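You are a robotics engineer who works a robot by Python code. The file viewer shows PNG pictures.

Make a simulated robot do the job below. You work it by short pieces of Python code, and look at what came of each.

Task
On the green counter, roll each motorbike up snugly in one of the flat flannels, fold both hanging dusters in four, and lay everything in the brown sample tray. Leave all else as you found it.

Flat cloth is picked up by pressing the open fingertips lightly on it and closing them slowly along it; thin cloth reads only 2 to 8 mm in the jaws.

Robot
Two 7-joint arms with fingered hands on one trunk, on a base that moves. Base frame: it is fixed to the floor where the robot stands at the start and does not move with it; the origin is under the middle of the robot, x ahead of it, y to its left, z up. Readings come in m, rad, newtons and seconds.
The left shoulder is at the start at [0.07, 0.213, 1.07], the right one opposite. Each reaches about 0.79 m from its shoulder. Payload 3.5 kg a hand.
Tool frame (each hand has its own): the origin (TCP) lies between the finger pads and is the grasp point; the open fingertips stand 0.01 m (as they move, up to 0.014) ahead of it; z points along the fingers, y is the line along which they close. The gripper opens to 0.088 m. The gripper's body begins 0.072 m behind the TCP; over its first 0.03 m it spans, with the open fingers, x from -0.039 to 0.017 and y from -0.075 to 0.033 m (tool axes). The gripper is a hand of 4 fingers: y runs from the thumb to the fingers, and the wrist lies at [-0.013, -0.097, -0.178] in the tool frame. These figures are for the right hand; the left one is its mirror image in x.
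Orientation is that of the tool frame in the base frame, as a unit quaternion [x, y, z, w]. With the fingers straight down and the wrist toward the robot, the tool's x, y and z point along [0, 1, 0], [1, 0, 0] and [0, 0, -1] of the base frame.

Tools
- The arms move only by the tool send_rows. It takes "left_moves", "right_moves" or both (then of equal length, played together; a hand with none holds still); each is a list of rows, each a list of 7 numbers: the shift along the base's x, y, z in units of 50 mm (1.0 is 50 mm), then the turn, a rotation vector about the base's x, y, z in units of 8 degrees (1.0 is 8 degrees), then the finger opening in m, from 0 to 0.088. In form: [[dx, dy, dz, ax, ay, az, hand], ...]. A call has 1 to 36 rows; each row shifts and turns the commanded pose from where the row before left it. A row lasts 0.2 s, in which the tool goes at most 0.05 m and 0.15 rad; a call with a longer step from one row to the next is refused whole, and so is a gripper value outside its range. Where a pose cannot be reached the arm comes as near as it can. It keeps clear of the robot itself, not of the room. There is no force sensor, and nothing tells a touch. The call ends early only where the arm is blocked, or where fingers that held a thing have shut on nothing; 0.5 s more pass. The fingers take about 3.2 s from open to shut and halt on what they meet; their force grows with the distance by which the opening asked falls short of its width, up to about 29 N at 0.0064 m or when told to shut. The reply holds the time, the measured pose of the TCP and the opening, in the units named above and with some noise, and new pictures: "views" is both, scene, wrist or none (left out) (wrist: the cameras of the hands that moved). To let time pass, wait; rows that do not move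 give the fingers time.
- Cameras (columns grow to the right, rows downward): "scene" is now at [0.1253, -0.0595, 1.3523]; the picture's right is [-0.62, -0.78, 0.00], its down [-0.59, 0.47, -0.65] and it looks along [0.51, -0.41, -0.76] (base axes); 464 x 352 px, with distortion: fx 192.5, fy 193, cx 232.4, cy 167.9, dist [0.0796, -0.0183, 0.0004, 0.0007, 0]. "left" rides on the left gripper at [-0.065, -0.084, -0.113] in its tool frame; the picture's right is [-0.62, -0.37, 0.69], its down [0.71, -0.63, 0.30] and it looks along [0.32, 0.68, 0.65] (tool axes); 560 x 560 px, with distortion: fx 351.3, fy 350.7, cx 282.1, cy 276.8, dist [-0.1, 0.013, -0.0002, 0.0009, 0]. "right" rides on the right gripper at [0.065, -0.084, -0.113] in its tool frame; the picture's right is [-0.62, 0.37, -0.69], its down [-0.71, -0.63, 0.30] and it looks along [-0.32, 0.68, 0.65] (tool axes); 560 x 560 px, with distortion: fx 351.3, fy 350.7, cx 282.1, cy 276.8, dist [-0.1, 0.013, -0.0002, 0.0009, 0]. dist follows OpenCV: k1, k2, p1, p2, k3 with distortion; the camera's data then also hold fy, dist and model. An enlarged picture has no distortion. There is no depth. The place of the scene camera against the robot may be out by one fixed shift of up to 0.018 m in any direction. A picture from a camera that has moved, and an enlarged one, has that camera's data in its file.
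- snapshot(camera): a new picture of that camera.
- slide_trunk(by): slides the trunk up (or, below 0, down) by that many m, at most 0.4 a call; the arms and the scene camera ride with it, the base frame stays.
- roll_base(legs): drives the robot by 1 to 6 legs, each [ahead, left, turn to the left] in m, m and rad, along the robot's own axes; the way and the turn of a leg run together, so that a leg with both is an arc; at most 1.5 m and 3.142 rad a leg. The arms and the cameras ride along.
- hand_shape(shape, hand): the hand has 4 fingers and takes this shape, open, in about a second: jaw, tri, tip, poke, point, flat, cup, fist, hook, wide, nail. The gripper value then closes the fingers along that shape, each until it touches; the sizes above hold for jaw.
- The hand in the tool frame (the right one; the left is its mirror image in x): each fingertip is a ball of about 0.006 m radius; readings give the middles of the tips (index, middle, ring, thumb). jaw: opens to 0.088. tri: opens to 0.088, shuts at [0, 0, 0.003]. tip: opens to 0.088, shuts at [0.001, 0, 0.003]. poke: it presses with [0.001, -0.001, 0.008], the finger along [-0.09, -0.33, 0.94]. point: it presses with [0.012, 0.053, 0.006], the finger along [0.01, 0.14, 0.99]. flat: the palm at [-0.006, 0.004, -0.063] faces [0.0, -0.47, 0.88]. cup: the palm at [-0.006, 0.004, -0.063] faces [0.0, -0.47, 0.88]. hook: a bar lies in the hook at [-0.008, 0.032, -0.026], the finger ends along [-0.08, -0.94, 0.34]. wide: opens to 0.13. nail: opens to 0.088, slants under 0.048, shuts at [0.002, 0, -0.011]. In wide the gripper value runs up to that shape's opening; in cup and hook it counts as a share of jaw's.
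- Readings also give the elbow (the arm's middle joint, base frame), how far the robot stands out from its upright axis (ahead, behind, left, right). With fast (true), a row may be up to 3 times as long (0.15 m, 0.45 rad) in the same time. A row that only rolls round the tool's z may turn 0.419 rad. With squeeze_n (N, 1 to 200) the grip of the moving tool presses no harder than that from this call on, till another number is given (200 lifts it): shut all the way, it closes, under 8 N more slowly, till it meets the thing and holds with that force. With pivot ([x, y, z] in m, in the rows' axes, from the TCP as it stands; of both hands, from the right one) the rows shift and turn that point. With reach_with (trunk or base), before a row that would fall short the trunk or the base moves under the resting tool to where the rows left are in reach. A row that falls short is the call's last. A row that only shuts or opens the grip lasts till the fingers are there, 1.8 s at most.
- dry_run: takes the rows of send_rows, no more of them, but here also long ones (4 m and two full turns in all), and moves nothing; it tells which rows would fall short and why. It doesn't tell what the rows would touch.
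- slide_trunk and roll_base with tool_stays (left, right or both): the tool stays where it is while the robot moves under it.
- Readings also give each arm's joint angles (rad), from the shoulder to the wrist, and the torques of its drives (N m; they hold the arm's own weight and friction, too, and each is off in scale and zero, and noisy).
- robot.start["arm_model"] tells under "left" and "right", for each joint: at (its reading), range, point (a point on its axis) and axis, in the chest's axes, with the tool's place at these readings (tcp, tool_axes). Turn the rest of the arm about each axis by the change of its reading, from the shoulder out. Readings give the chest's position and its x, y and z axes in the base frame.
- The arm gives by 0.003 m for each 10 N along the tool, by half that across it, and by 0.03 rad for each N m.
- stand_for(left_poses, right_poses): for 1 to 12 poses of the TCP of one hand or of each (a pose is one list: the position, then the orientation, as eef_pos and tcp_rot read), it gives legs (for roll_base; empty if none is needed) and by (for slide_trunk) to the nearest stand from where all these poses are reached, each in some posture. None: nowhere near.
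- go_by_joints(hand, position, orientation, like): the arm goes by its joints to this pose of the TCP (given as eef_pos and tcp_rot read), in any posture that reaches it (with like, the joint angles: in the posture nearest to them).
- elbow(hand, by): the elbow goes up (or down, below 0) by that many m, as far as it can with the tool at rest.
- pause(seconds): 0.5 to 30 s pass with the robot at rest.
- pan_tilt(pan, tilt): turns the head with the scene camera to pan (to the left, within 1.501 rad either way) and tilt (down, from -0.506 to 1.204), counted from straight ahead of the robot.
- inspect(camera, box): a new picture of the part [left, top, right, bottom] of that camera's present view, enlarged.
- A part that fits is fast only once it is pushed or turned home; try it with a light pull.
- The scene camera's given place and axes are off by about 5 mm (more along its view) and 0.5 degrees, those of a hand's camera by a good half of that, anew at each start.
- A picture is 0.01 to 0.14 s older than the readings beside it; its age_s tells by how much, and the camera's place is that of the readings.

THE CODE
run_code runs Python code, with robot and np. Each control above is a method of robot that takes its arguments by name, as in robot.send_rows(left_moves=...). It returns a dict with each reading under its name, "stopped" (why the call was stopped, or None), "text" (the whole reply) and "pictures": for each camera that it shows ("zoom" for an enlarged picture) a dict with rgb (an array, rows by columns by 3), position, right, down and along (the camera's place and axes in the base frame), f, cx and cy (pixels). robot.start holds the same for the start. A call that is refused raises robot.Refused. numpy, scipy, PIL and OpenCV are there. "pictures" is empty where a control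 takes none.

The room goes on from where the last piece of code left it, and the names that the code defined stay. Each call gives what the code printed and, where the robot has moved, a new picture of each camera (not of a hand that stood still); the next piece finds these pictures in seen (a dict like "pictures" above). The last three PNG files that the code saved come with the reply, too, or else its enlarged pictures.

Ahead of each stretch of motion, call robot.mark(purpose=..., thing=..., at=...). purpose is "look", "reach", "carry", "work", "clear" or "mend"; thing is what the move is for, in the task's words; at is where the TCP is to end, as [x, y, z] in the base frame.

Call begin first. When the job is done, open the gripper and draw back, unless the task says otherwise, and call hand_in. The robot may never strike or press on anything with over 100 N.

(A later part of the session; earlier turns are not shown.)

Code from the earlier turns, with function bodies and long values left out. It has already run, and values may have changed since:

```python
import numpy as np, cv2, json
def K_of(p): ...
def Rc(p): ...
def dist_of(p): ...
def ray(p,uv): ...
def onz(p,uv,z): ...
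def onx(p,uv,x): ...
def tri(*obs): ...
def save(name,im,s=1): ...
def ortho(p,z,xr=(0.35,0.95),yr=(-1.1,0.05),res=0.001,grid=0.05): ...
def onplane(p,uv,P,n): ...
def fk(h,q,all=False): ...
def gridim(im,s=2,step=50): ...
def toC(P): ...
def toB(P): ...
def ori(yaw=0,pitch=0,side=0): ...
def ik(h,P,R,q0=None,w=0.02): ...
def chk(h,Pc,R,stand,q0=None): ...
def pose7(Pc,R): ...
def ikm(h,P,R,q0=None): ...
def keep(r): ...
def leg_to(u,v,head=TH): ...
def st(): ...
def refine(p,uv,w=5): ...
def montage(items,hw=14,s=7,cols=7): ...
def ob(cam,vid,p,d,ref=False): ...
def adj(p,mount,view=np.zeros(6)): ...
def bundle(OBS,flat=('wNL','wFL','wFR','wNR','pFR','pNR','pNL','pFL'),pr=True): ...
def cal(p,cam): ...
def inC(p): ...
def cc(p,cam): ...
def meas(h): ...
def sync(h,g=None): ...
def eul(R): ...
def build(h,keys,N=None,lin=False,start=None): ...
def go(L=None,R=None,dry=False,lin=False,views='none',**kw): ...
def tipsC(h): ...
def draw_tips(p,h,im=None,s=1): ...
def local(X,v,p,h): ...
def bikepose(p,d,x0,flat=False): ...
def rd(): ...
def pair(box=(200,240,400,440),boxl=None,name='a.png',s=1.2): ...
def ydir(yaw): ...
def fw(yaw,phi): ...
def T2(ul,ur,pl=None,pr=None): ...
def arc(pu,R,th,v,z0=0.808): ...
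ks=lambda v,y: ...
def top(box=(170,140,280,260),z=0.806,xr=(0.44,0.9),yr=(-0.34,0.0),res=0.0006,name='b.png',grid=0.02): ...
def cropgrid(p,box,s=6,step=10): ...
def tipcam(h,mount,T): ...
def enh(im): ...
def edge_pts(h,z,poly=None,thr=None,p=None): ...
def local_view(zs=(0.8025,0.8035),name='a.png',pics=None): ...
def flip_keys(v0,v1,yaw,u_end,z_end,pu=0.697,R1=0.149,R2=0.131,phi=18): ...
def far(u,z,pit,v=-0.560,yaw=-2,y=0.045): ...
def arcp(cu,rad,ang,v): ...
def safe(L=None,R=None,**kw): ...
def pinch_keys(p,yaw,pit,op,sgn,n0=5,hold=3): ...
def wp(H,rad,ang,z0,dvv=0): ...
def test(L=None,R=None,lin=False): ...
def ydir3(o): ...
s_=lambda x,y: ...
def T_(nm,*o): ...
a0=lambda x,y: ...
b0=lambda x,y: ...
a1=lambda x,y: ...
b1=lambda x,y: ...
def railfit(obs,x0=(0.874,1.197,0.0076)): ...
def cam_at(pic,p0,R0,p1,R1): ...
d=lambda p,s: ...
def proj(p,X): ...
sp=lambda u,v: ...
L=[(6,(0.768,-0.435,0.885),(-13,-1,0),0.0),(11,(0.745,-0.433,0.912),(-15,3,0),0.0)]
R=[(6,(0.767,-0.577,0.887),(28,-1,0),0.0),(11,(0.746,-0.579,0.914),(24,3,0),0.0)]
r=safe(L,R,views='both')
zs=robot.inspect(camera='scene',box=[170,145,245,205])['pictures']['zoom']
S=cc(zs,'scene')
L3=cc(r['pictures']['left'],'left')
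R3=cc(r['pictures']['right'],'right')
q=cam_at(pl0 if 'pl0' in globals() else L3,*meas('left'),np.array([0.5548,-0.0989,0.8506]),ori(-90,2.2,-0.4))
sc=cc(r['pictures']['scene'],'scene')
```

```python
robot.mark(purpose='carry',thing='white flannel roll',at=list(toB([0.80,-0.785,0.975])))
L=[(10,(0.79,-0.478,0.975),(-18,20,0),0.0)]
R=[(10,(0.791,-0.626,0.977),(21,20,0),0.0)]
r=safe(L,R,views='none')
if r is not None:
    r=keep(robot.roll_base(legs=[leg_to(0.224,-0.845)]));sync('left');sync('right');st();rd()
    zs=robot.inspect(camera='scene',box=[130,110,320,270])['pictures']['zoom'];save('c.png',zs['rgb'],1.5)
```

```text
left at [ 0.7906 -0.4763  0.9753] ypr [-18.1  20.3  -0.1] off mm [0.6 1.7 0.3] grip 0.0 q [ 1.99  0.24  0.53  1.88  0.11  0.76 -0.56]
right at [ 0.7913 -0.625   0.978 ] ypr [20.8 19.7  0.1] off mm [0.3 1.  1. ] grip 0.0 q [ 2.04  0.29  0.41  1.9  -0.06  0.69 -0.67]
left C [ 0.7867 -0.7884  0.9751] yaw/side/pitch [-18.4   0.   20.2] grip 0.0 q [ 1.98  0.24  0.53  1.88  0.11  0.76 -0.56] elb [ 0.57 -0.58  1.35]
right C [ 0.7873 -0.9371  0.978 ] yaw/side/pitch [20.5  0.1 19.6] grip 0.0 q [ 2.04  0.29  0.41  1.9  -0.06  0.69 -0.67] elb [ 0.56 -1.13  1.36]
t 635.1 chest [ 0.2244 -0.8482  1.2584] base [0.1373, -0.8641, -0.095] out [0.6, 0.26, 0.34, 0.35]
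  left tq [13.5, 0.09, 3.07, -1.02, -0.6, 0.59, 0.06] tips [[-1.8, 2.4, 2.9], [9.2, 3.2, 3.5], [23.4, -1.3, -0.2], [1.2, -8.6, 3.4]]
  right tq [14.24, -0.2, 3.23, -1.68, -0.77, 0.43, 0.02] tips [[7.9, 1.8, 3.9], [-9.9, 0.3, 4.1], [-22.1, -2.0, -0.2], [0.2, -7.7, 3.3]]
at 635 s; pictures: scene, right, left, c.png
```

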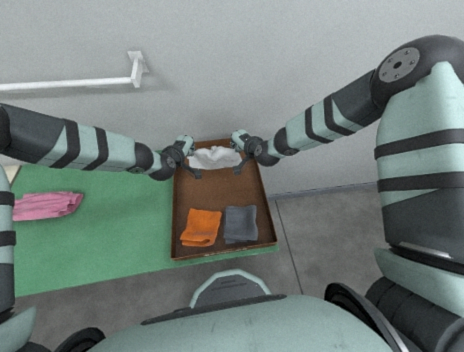

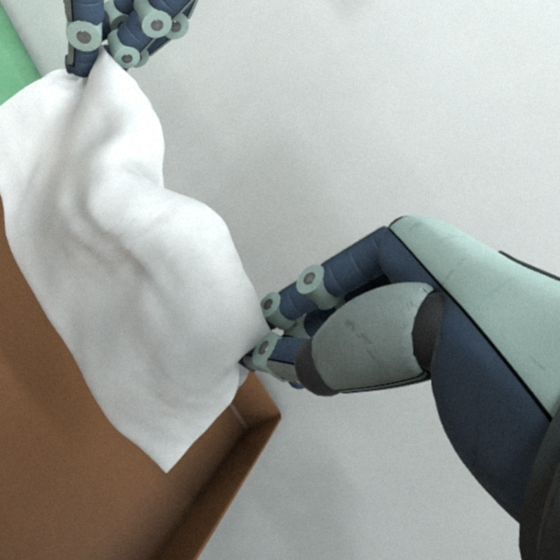

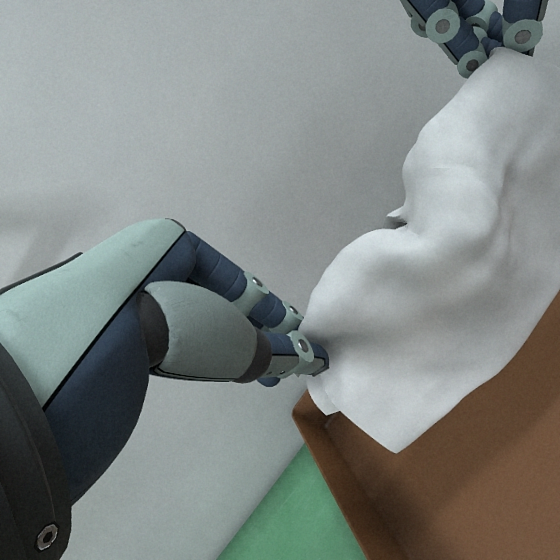

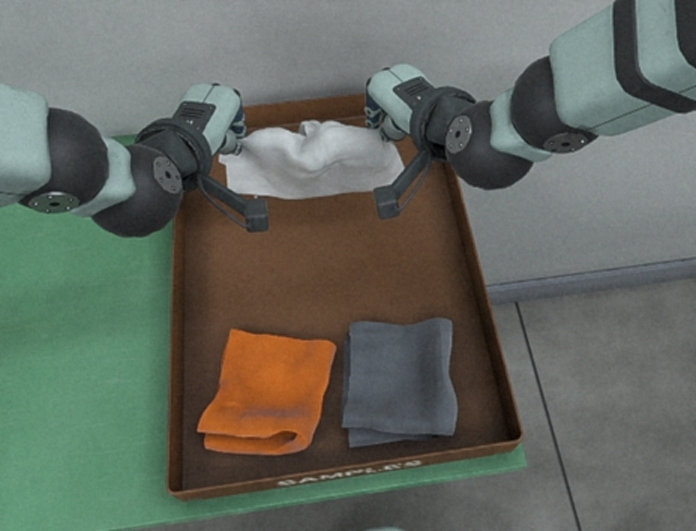

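```python
S=cc(zs,'scene');L3=cc(r['pictures']['left'],'left');R3=cc(r['pictures']['right'],'right')
T_('bottom left',(L3,(396,452)),(S,d((228,192),1.5)))
T_('bottom right',(R3,(168,471)),(S,d((408,176),1.5)))
save('a.png',ortho(S,0.81,xr=(0.44,0.98),yr=(-1.10,-0.62),res=0.0007,grid=0.02))
for nm,uv,z in [('rim near-left',(172,493),0.85),('rim near-right',(521,440),0.85),('orange far-left',(232,329),0.812),('grey far-right',(450,319),0.82),('grey far-left',(350,321),0.812)]: print(nm,np.round(onz(S,d(uv,1.5),z),3))
print('far-right rim (right cam)',np.round(onz(R3,(281,417),0.85),3),'floor corner',np.round(onz(R3,(247,427),0.806),3))
print('far-left rim (left cam)',np.round(onz(L3,(293,412),0.85),3))
```

```text
Traceback (most recent call last):
  File "code269", line 1, in <module>
    S=cc(zs,'scene');L3=cc(r['pictures']['left'],'left');R3=cc(r['pictures']['right'],'right')
                           ~~~~~~~~~~~~~^^^^^^^^
KeyError: 'left'
at 635 s; pictures: none, as the robot has not moved
```

```python
S=cc(zs,'scene');L3=cc(robot.snapshot(camera='left')['pictures']['left'],'left');R3=cc(robot.snapshot(camera='right')['pictures']['right'],'right')
T_('bottom left',(L3,(396,452)),(S,d((228,192),1.5)))
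T_('bottom right',(R3,(168,471)),(S,d((408,176),1.5)))
save('a.png',ortho(S,0.81,xr=(0.44,0.98),yr=(-1.10,-0.62),res=0.0007,grid=0.02))
for nm,uv,z in [('rim near-left',(172,493),0.85),('rim near-right',(521,440),0.85),('orange far-left',(232,329),0.812),('grey far-right',(450,319),0.82),('grey far-left',(350,321),0.812)]: print(nm,np.round(onz(S,d(uv,1.5),z),3))
print('far-right rim (right cam)',np.round(onz(R3,(281,417),0.85),3),'floor corner',np.round(onz(R3,(247,427),0.806),3))
print('far-left rim (left cam)',np.round(onz(L3,(293,412),0.85),3))
```

```text
bottom left [ 0.7995 -0.7558  0.8662] [1.3 1.3]
bottom right [ 0.7611 -0.9645  0.9089] [0.3 0.3]
rim near-left [ 0.477 -0.69   0.85 ]
rim near-right [ 0.475 -1.029  0.85 ]
orange far-left [ 0.647 -0.745  0.812]
grey far-right [ 0.619 -0.992  0.82 ]
grey far-left [ 0.637 -0.879  0.812]
far-right rim (right cam) [ 0.943 -1.036  0.85 ] floor corner [ 0.944 -1.032  0.806]
far-left rim (left cam) [ 0.934 -0.698  0.85 ]
at 635 s; pictures: a.png
```

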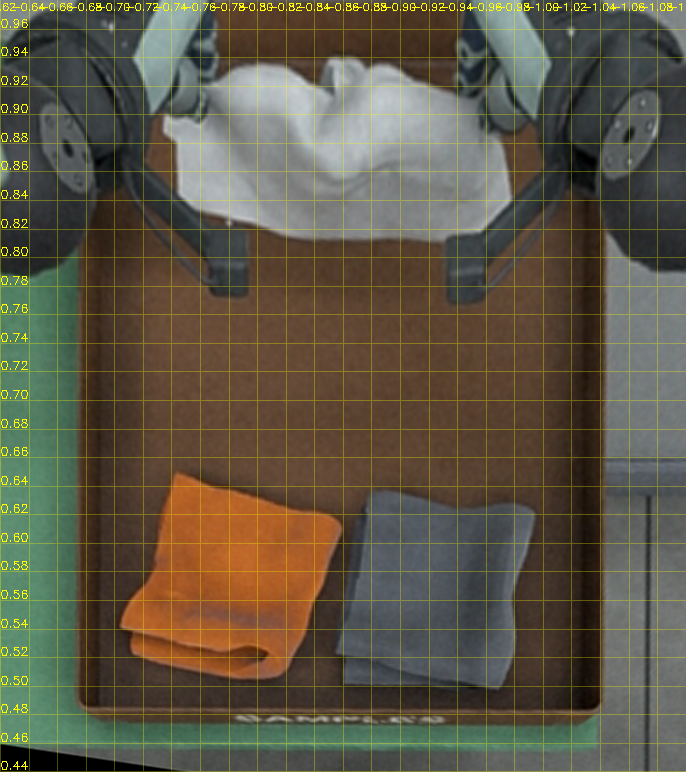

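```python
robot.mark(purpose='carry',thing='white flannel roll',at=list(toB([0.79,-0.785,0.868])))
L=[(6,(0.845,-0.786,0.925),(-18,36,0),0.0),(10,(0.858,-0.785,0.882),(-18,43,0),0.0),(13,(0.845,-0.785,0.873),(-18,44,0),0.0),(20,(0.79,-0.785,0.868),(-18,44,0),0.0)]
R=[(6,(0.846,-0.938,0.927),(20,36,0),0.0),(10,(0.859,-0.938,0.884),(20,43,0),0.0),(13,(0.846,-0.938,0.875),(20,44,0),0.0),(20,(0.791,-0.938,0.870),(20,44,0),0.0)]
r=safe(L,R,views='both');rd()
zs=robot.inspect(camera='scene',box=[165,125,280,215])['pictures']['zoom'];save('c.png',zs['rgb'],1.5)
```

```text
left at [ 0.7901 -0.7843  0.8673] ypr [-18.2  44.1  -0. ] off mm [ 0.1  0.7 -0.7] grip 0.0 q [ 1.45 -0.09 -0.05  1.44 -0.95  1.3  -0.93]
right at [ 0.7911 -0.9373  0.8697] ypr [19.9 44.  -0.1] off mm [ 0.1  0.7 -0.3] grip 0.0 q [ 1.4   0.06  0.    1.4  -1.19  1.13 -1.22]
  left tq [12.87, -0.47, -0.02, -0.97, -0.86, 0.55, 0.09] tips [[-1.8, 2.4, 2.9], [9.2, 3.2, 3.5], [23.4, -1.3, -0.2], [1.2, -8.6, 3.4]]
  right tq [14.46, -0.44, 0.75, -1.21, -1.09, 0.26, 0.02] tips [[7.8, 3.2, 3.9], [-10.0, -3.1, 2.4], [-22.1, -2.0, -0.2], [-0.4, -4.8, 2.4]]
at 640 s; pictures: scene, right, left, c.png
```

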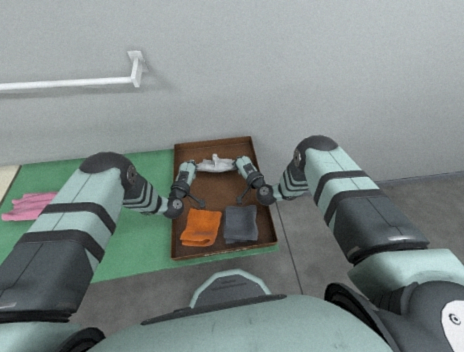

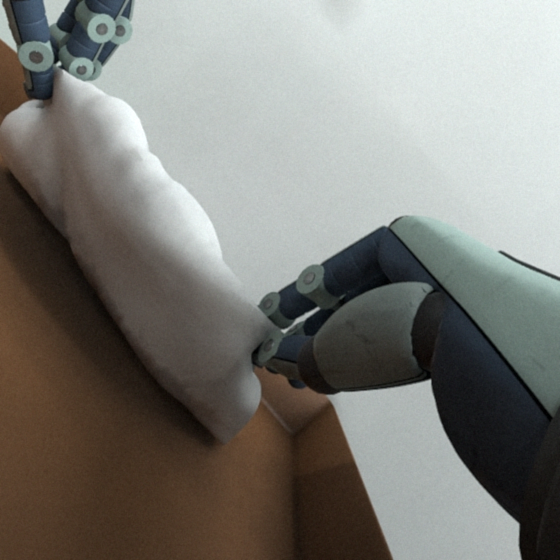

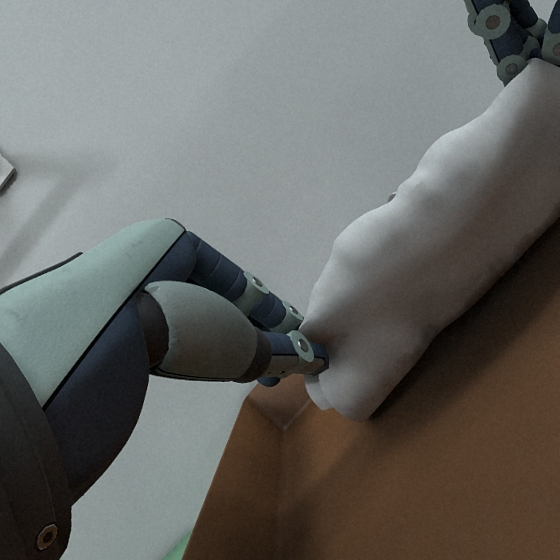

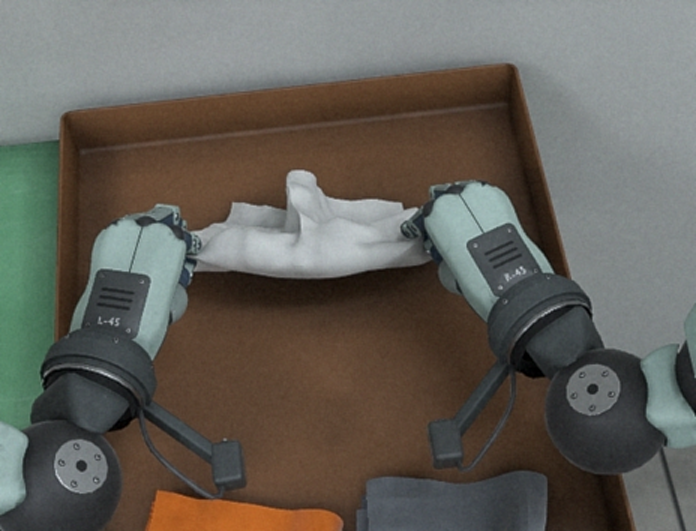

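```python
robot.mark(purpose='carry',thing='white flannel roll',at=list(toB([0.692,-0.785,0.831])))
L=[(5,(0.745,-0.785,0.852),(-18,38,0),0.0),(12,(0.692,-0.785,0.831),(-18,27,0),0.0)]
R=[(5,(0.746,-0.937,0.854),(20,38,0),0.0),(12,(0.693,-0.937,0.833),(20,27,0),0.0)]
r=safe(L,R,views='both');rd()
zs=robot.inspect(camera='scene',box=[165,140,280,230])['pictures']['zoom'];save('c.png',zs['rgb'],1.5)
```

```text
left at [ 0.6927 -0.7839  0.831 ] ypr [-17.9  27.1  -0.2] off mm [0.7 1.1 0. ] grip 0.0 q [ 1.51 -0.04  0.07  1.78 -0.82  1.27 -0.98]
right at [ 0.6933 -0.9352  0.8336] ypr [19.8 27.2 -0.1] off mm [0.3 1.8 0.6] grip 0.0 q [ 1.47  0.04  0.02  1.77 -1.09  1.18 -1.25]
  left tq [12.27, 0.23, 0.79, 1.07, -0.76, 0.36, 0.07] tips [[-1.8, 2.4, 2.9], [9.2, 3.2, 3.5], [23.4, -1.3, -0.2], [1.2, -8.6, 3.4]]
  right tq [11.88, -0.56, 0.55, 0.47, -0.86, 0.1, -0.03] tips [[7.8, 3.2, 3.9], [-10.0, -3.1, 2.4], [-22.1, -2.0, -0.2], [-2.1, -3.9, 2.1]]
at 642 s; pictures: scene, right, left, c.png
```

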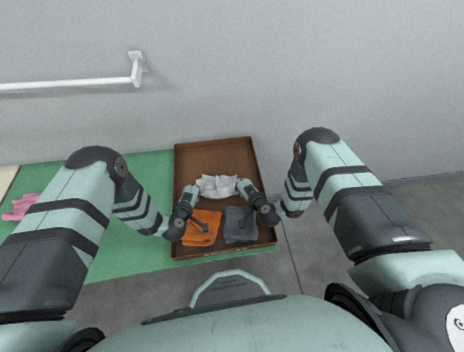

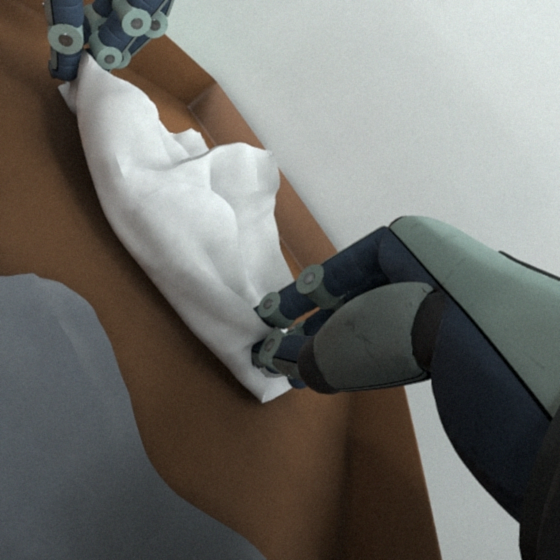

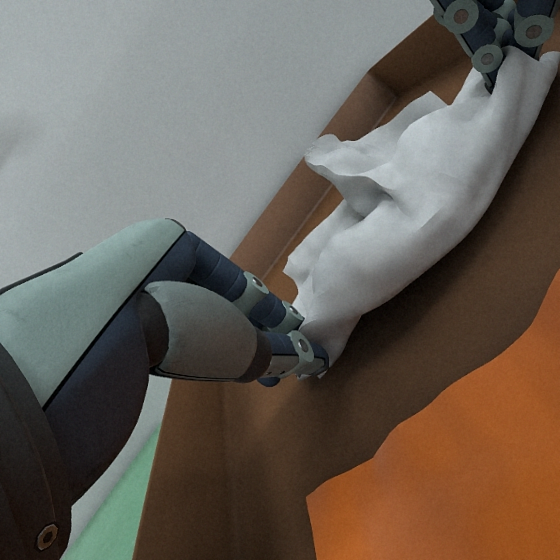

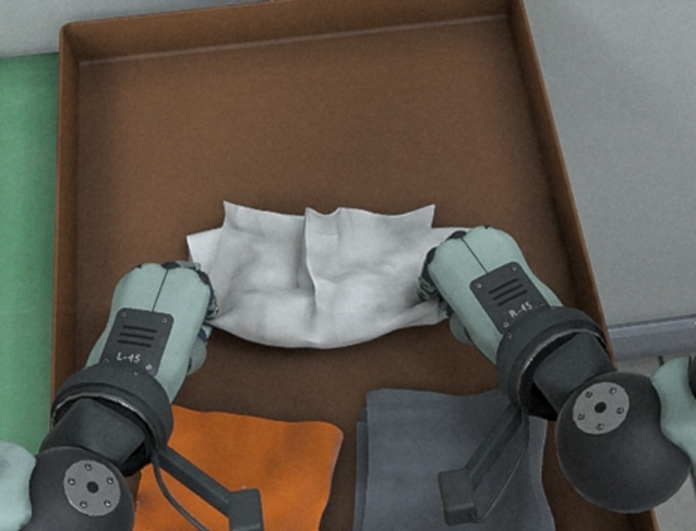

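```python
robot.mark(purpose='clear',thing='white flannel roll',at=list(toB([0.69,-0.765,0.89])))
L=[(2,(0.692,-0.785,0.823),(-18,24,0),0.0),(7,(0.694,-0.782,0.829),(-18,22,0),0.03),(8,None,None,0.03),(11,(0.692,-0.772,0.852),(-18,20,0),0.03),(15,(0.70,-0.765,0.895),(-18,15,0),0.03)]
R=[(2,(0.693,-0.937,0.825),(20,24,0),0.0),(7,(0.695,-0.940,0.831),(20,22,0),0.03),(8,None,None,0.03),(11,(0.693,-0.950,0.854),(20,20,0),0.03),(15,(0.70,-0.957,0.897),(20,15,0),0.03)]
r=safe(L,R,lin=True,views='both')
zs=robot.inspect(camera='scene',box=[180,155,260,215])['pictures']['zoom'];save('c.png',np.clip((zs['rgb'].astype(float)-50)*1.7,0,255).astype('u1'),1.7);S=cc(zs,'scene')
save('b.png',ortho(S,0.825,xr=(0.62,0.84),yr=(-1.0,-0.72),res=0.0004,grid=0.02))
```

```text
left at [ 0.7    -0.7641  0.8957] ypr [-17.8  15.   -0.1] off mm [-0.   0.9  0.7] grip 0.0297 q [ 1.76  0.38  0.52  2.04 -0.04  0.98 -0.83]
right at [ 0.6999 -0.9553  0.8973] ypr [19.8 15.  -0. ] off mm [-0.1  1.7  0.3] grip 0.0288 q [ 1.84  0.33  0.32  2.05 -0.27  0.92 -0.89]
at 646 s; pictures: scene, right, left, c.png, b.png
```

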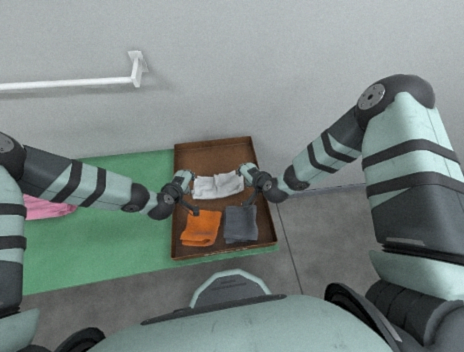

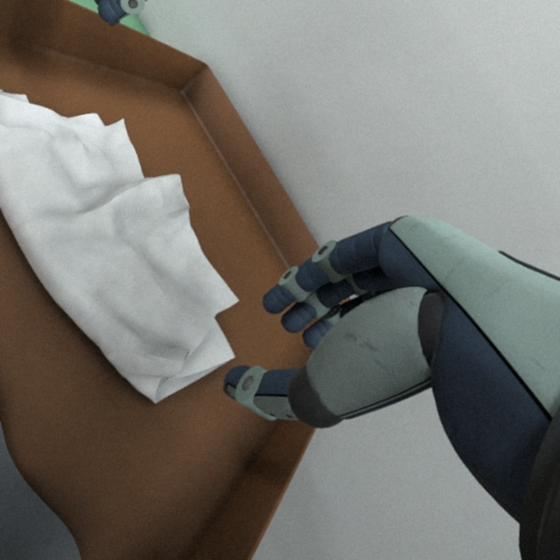

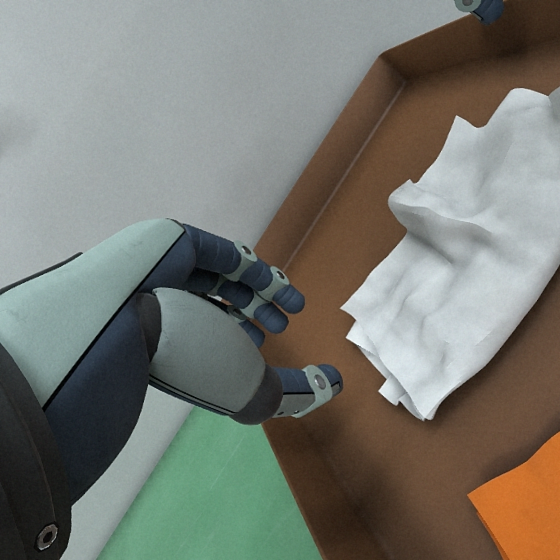

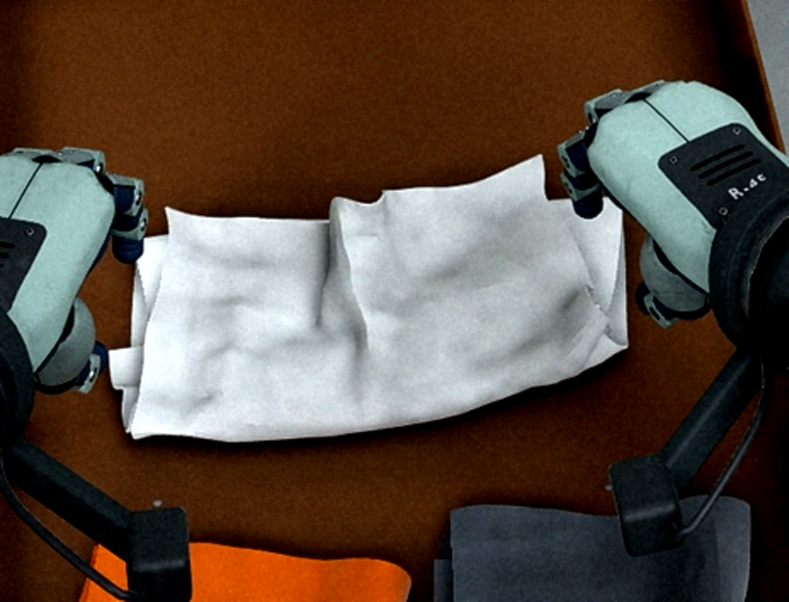

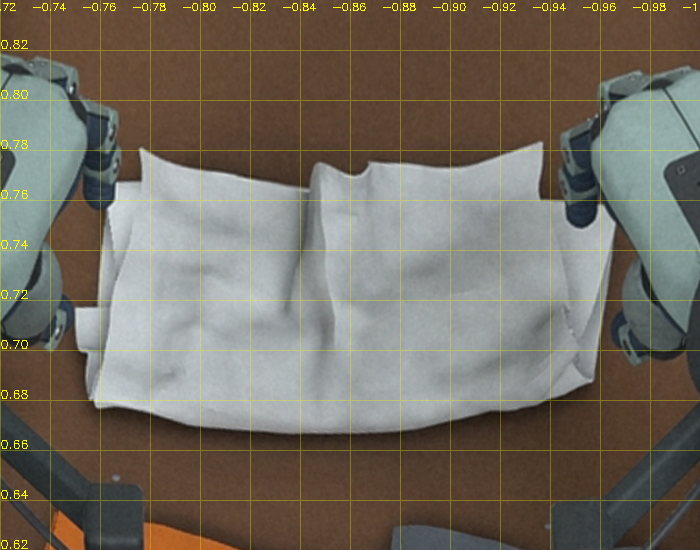

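```python
wl=robot.inspect(camera='left',box=[320,80,559,440])['pictures']['zoom'];WL=cc(wl,'left');wr=robot.inspect(camera='right',box=[0,80,260,420])['pictures']['zoom'];WR=cc(wr,'right')
f=lambda im,o,g:np.clip((im.astype(float)-o)*g,0,255).astype('u1')
save('a.png',f(wl['rgb'],40,1.7),1.6);save('b.png',f(wr['rgb'],70,1.5),1.6)
L3=cc(r['pictures']['left'],'left');R3=cc(r['pictures']['right'],'right');s=1.7
T_('tail left corner',(L3,(341,308)),(R3,(123,119)),(S,d((166,207),s)))
T_('tail right corner',(L3,(457,115)),(R3,(238,301)),(S,d((542,155),s)))
T_('pleat top at hem',(L3,(389,199)),(R3,(178,175)),(S,d((336,198),s)))
T_('roll far right',(R3,(234,357)),(S,d((621,201),s)))
T_('roll near right',(R3,(157,403)),(S,d((627,347),s)),(L3,(559,88)))
T_('roll near left',(L3,(430,420)),(S,d((132,436),s)))
```

```text
tail left corner [ 0.7735 -0.7802  0.8345] [4.7 2.7 2.8]
tail right corner [ 0.7702 -0.936   0.8423] [3.5 1.9 1.7]
pleat top at hem [ 0.7473 -0.8512  0.8681] [3.7 2.4 2.6]
roll far right [ 0.751  -0.9656  0.8321] [0.1 0.1]
roll near right [ 0.6932 -0.955   0.8305] [ 7.2  7.7 14.9]
roll near left [ 0.6918 -0.7565  0.7964] [2.8 2.8]
at 646 s; pictures: a.png, b.png
```

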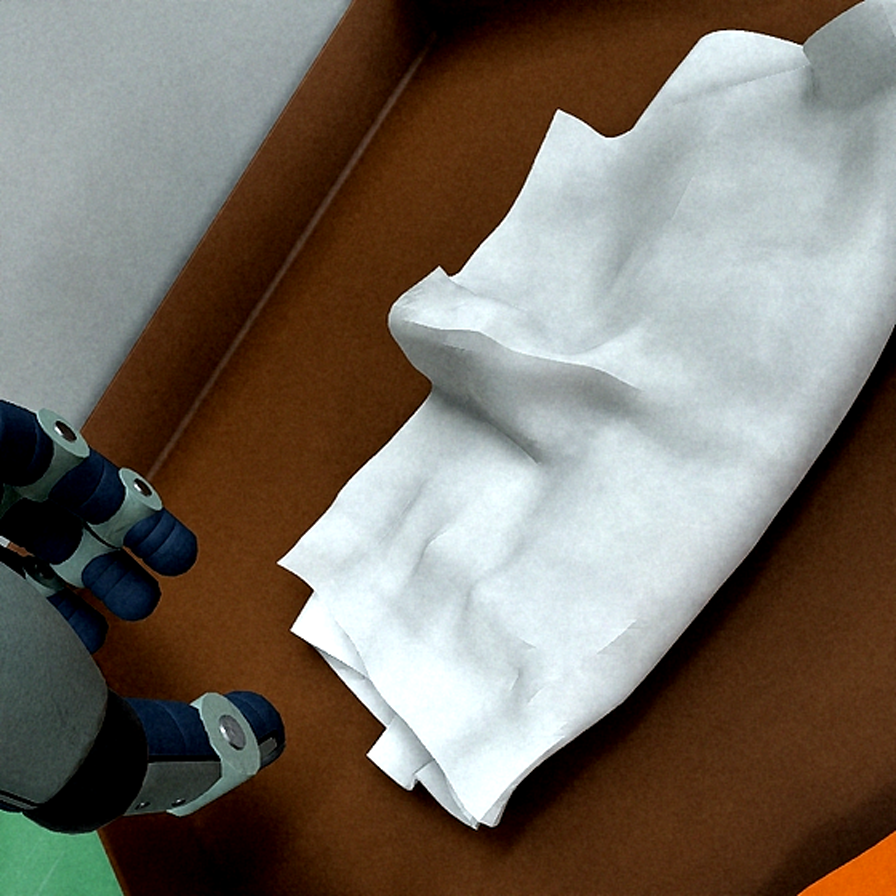

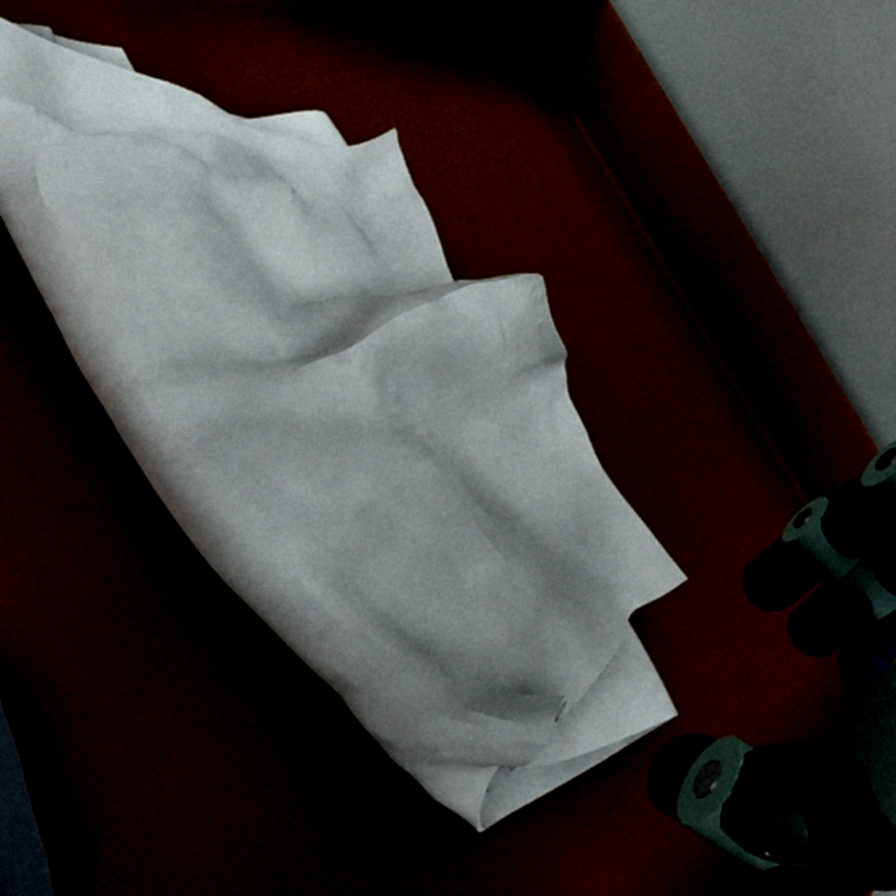

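```python
robot.mark(purpose='reach',thing='pink flannel roll',at=list(toB([0.68,-0.135,0.92])))
r=safe([(5,(0.675,-0.735,0.92),(-14,12,0),0.04)],[(5,(0.675,-0.925,0.922),(14,12,0),0.04)],views='none')
r=keep(robot.roll_base(legs=[leg_to(0.222,-0.238)]));sync('left');sync('right');st()
zs=robot.inspect(camera='scene',box=[165,150,265,225])['pictures']['zoom'];S=cc(zs,'scene');save('c.png',zs['rgb'],1.6)
save('b.png',ortho(S,0.82,xr=(0.64,0.86),yr=(-0.37,-0.07),res=0.0004,grid=0.02))
```

```text
left at [ 0.6755 -0.7328  0.9203] ypr [-14.2  12.2  -0. ] off mm [0.5 2.2 0.3] grip 0.039 q [ 1.85  0.49  0.56  2.19  0.17  1.   -0.69]
right at [ 0.6747 -0.9232  0.9223] ypr [14.1 12.  -0.1] off mm [-0.3  1.8  0.3] grip 0.0381 q [ 1.84  0.32  0.68  2.15  0.5   1.02 -0.33]
left C [ 0.6811 -0.1361  0.9202] yaw/side/pitch [-14.3  -0.1  12.1] grip 0.039 q [ 1.85  0.49  0.56  2.19  0.17  1.   -0.69] elb [0.56 0.09 1.31]
right C [ 0.68   -0.3263  0.9222] yaw/side/pitch [14.  -0.1 12. ] grip 0.0381 q [ 1.84  0.32  0.68  2.15  0.5   1.02 -0.34] elb [ 0.58 -0.54  1.31]
t 651.2 chest [ 0.2292 -0.2491  1.2575] base [0.2019, -0.2694, -0.104] out [0.51, 0.26, 0.41, 0.36]
at 651 s; pictures: scene, right, left, c.png, b.png
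```

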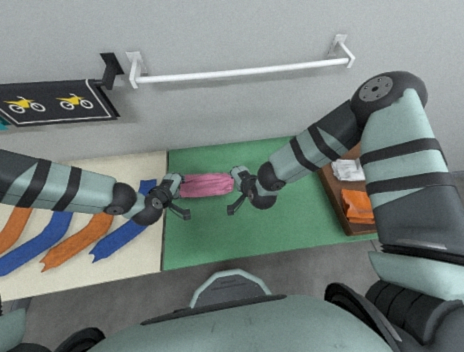

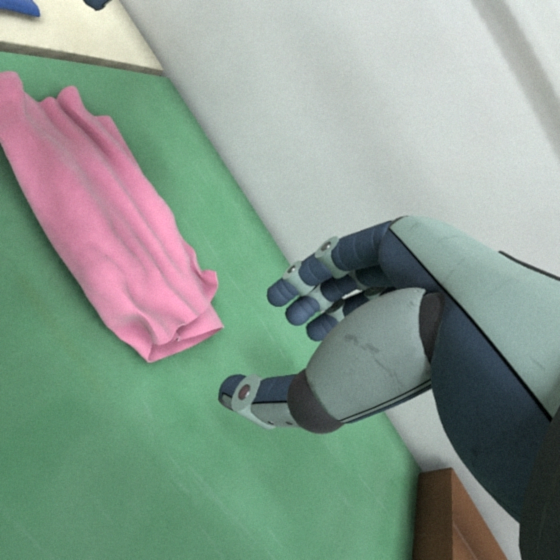

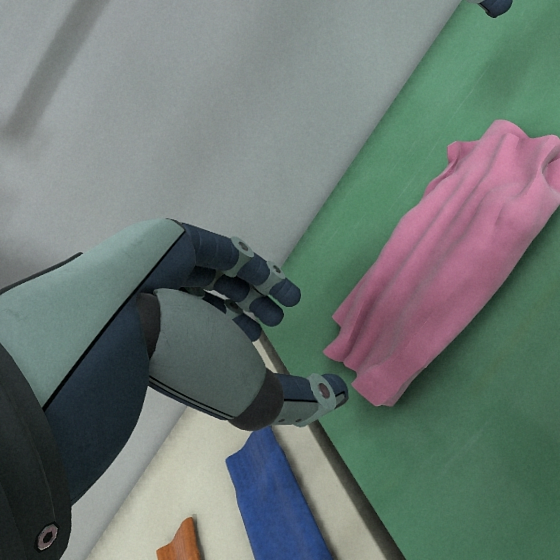

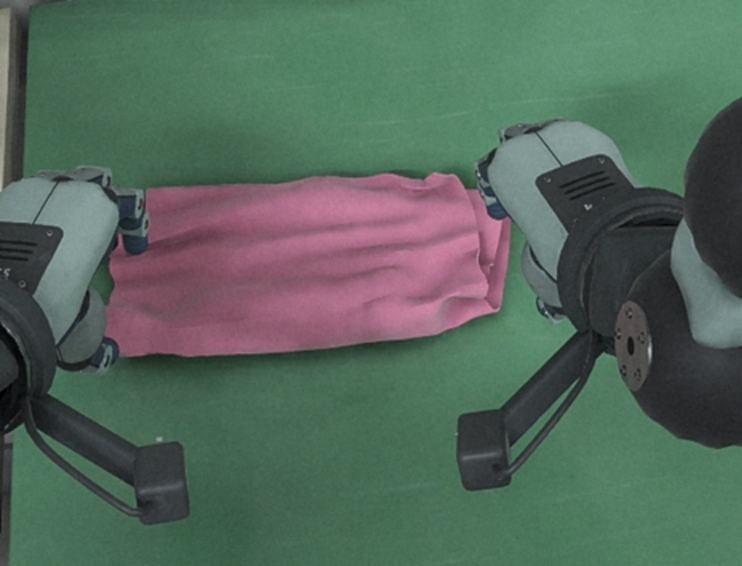

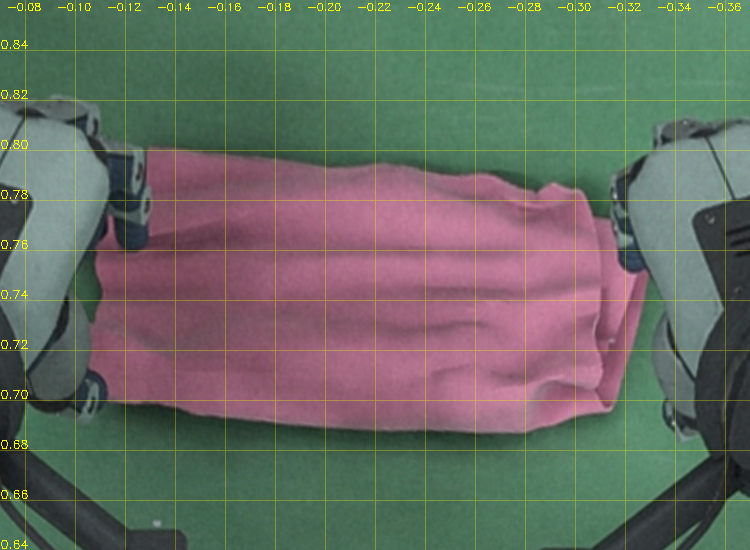

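```python
pl_=robot.inspect(camera='left',box=[305,230,495,420])['pictures']['zoom'];PL=cc(pl_,'left');pr_=robot.inspect(camera='right',box=[50,190,240,380])['pictures']['zoom'];PR=cc(pr_,'right')
g=lambda im:cv2.cvtColor(cv2.createCLAHE(4,(3,3)).apply(cv2.GaussianBlur(im[:,:,0],(0,0),1.5)),cv2.COLOR_GRAY2RGB)
save('a.png',np.hstack([g(pl_['rgb']),g(pr_['rgb'])]),1.25)
L3=cc(robot.snapshot(camera='left')['pictures']['left'],'left');R3=cc(robot.snapshot(camera='right')['pictures']['right'],'right')
save('b.png',np.vstack([g(ortho(p,0.825,xr=(0.66,0.81),yr=(-0.35,-0.08),res=0.0003,grid=0)) for p in (L3,R3)]))
save('c.png',np.vstack([ortho(p,0.825,xr=(0.66,0.81),yr=(-0.35,-0.08),res=0.0003,grid=0.02) for p in (L3,R3)]))
print(L3['position'],R3['position'])
```

```text
[ 0.5624 -0.1737  1.0132] [ 0.5606 -0.2876  1.0151]
at 651 s; pictures: a.png, b.png, c.png
```

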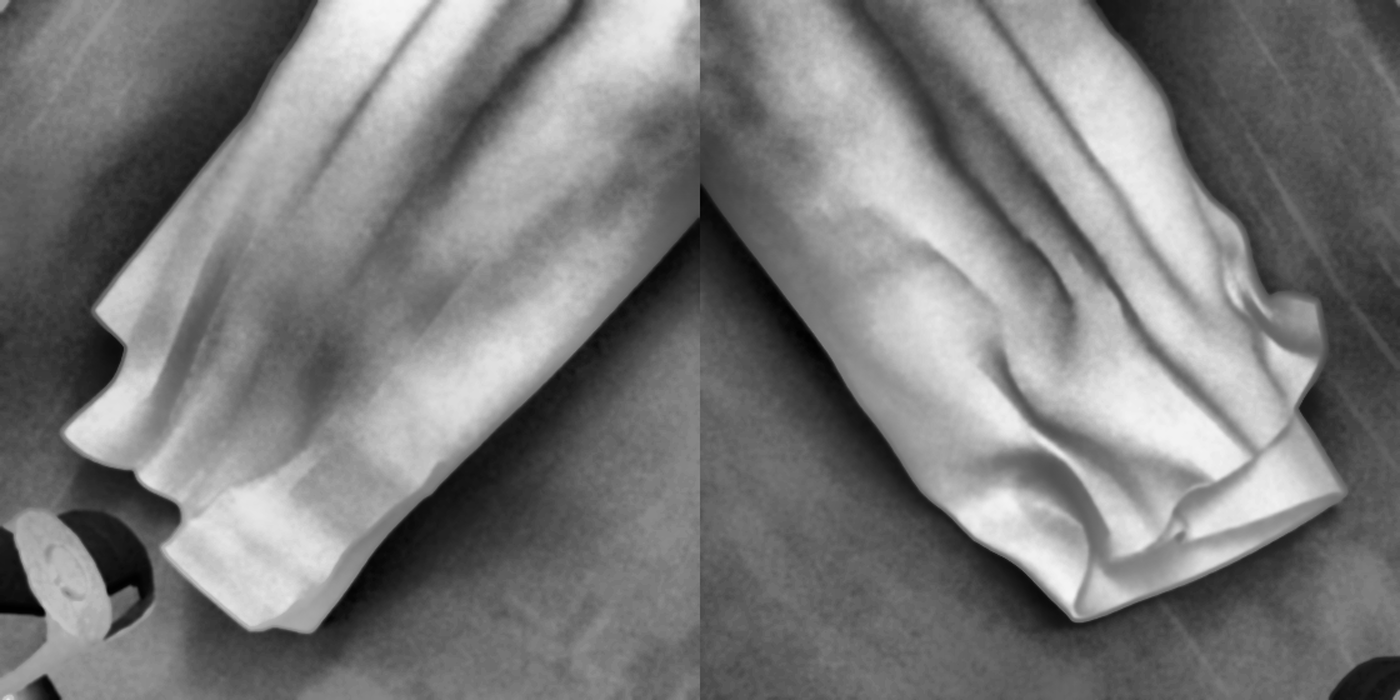

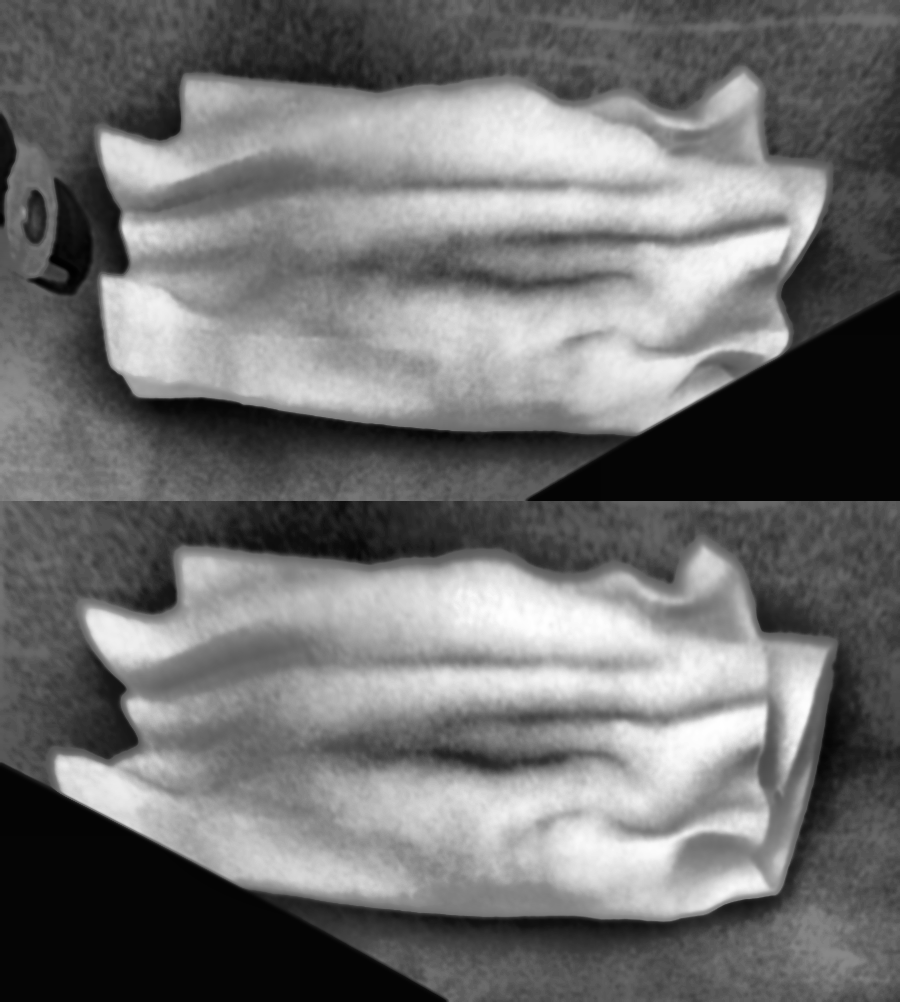

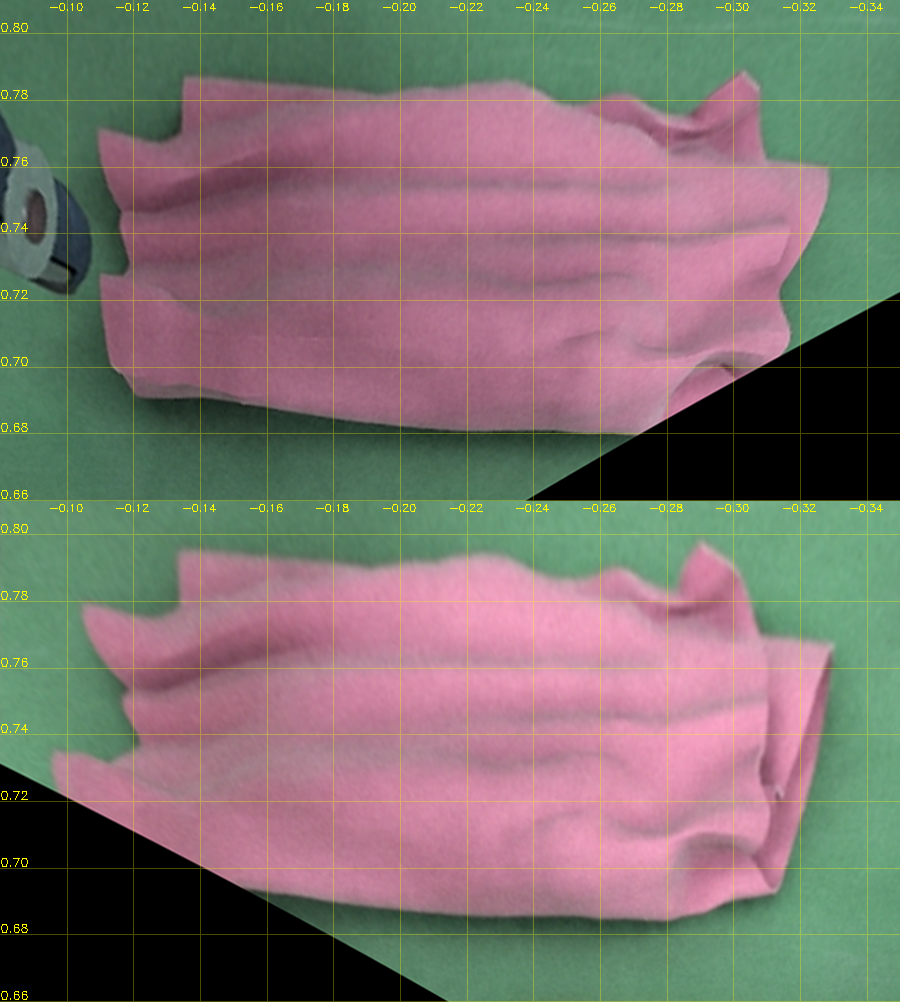

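```python
pL=np.array([0.701,-0.128,0.8155]);pR=np.array([0.700,-0.297,0.8172])
robot.mark(purpose='reach',thing='pink flannel roll',at=list(toB(pL)))
L=[(6,tuple(pL+[0,0,0.045]),(-5,10,0),0.038)]
R=[(6,tuple(pR+[0,0,0.043]),(10,10,0),0.038)]
r=safe(L,R,views='wrist')
L4=cc(r['pictures']['left'],'left');R4=cc(r['pictures']['right'],'right')
ims=[]
for p,h,yr,z in ((L4,'left',(-0.19,-0.08),0.825),(R4,'right',(-0.35,-0.24),0.82)):
    im=ortho(p,z,xr=(0.655,0.765),yr=yr,res=0.0002,grid=0.01)
    for t in tipsC(h): cv2.circle(im,(int((yr[1]-t[1])/0.0002),int((0.765-t[0])/0.0002)),30,(255,0,0),1)
    ims.append(im[:549,:549])
save('a.png',np.hstack(ims),1.2)
```

```text
left at [ 0.7008 -0.1266  0.8602] ypr [-5.  10.  -0.2] off mm [-0.2  1.4 -0.3] grip 0.0384 q [ 1.65  0.42  0.65  1.98  0.35  1.02 -0.48]
right at [ 0.6997 -0.2955  0.8605] ypr [ 9.9 10.2 -0.1] off mm [-0.3  1.5  0.3] grip 0.0369 q [ 1.63  0.18  0.73  1.88  0.56  0.98 -0.26]
at 653 s; pictures: scene, right, left, a.png
```

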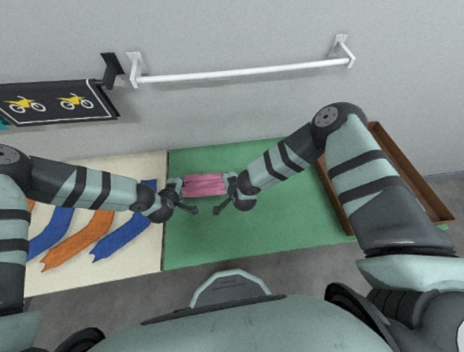

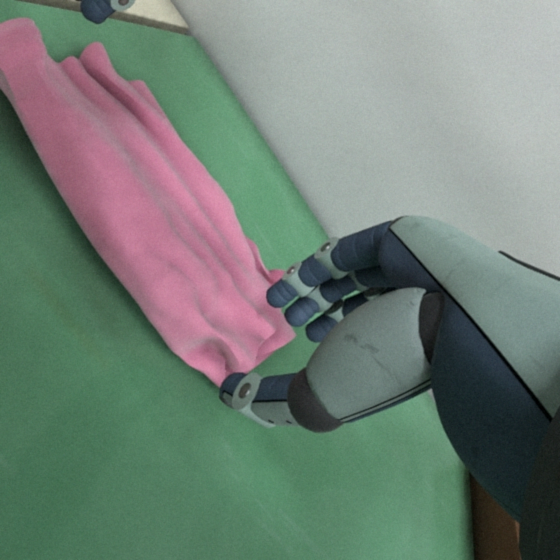

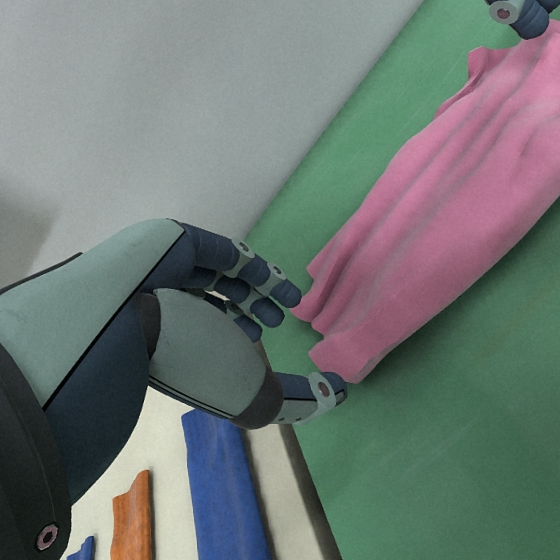

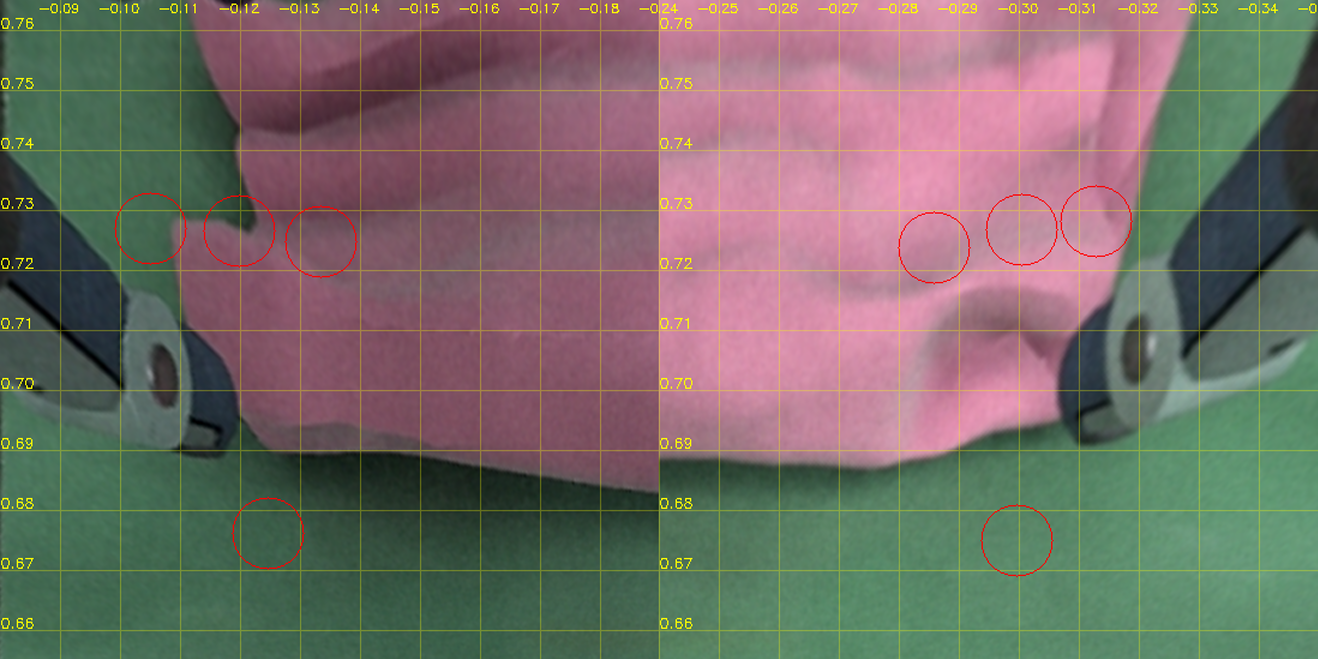

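```python
pL=np.array([0.703,-0.133,0.8158]);pR=np.array([0.702,-0.298,0.8172])
L=[(2,tuple(pL+[0,0,0.036]),(-1,10,0),0.038),(8,tuple(pL),(-1,10,0),0.038)]
R=[(2,tuple(pR+[0,0,0.036]),(13,10,0),0.038),(8,tuple(pR),(13,10,0),0.038)]
r=safe(L,R,views='both')
zl,zr=pair(box=(150,230,370,450),s=1.2);print(tipsC('left'),tipsC('right'))
```

```text
left at [ 0.7031 -0.1316  0.8157] ypr [-1.   9.9  0.2] off mm [ 0.1  1.4 -0.1] grip 0.0384 q [ 1.5   0.35  0.68  1.82  0.39  1.05 -0.4 ]
right at [ 0.7019 -0.2968  0.8174] ypr [13.  10.  -0.1] off mm [-0.1  1.2  0.2] grip 0.0381 q [ 1.57  0.1   0.56  1.76  0.28  0.95 -0.4 ]
[[ 0.7275 -0.1368  0.8182]
 [ 0.7282 -0.1231  0.8161]
 [ 0.7277 -0.1084  0.8205]
 [ 0.6783 -0.1315  0.8081]] [[ 0.7254 -0.2849  0.8185]
 [ 0.729  -0.3004  0.8173]
 [ 0.7311 -0.3127  0.8208]
 [ 0.6772 -0.3024  0.81  ]]
at 655 s; pictures: scene, right, left, a.png
```

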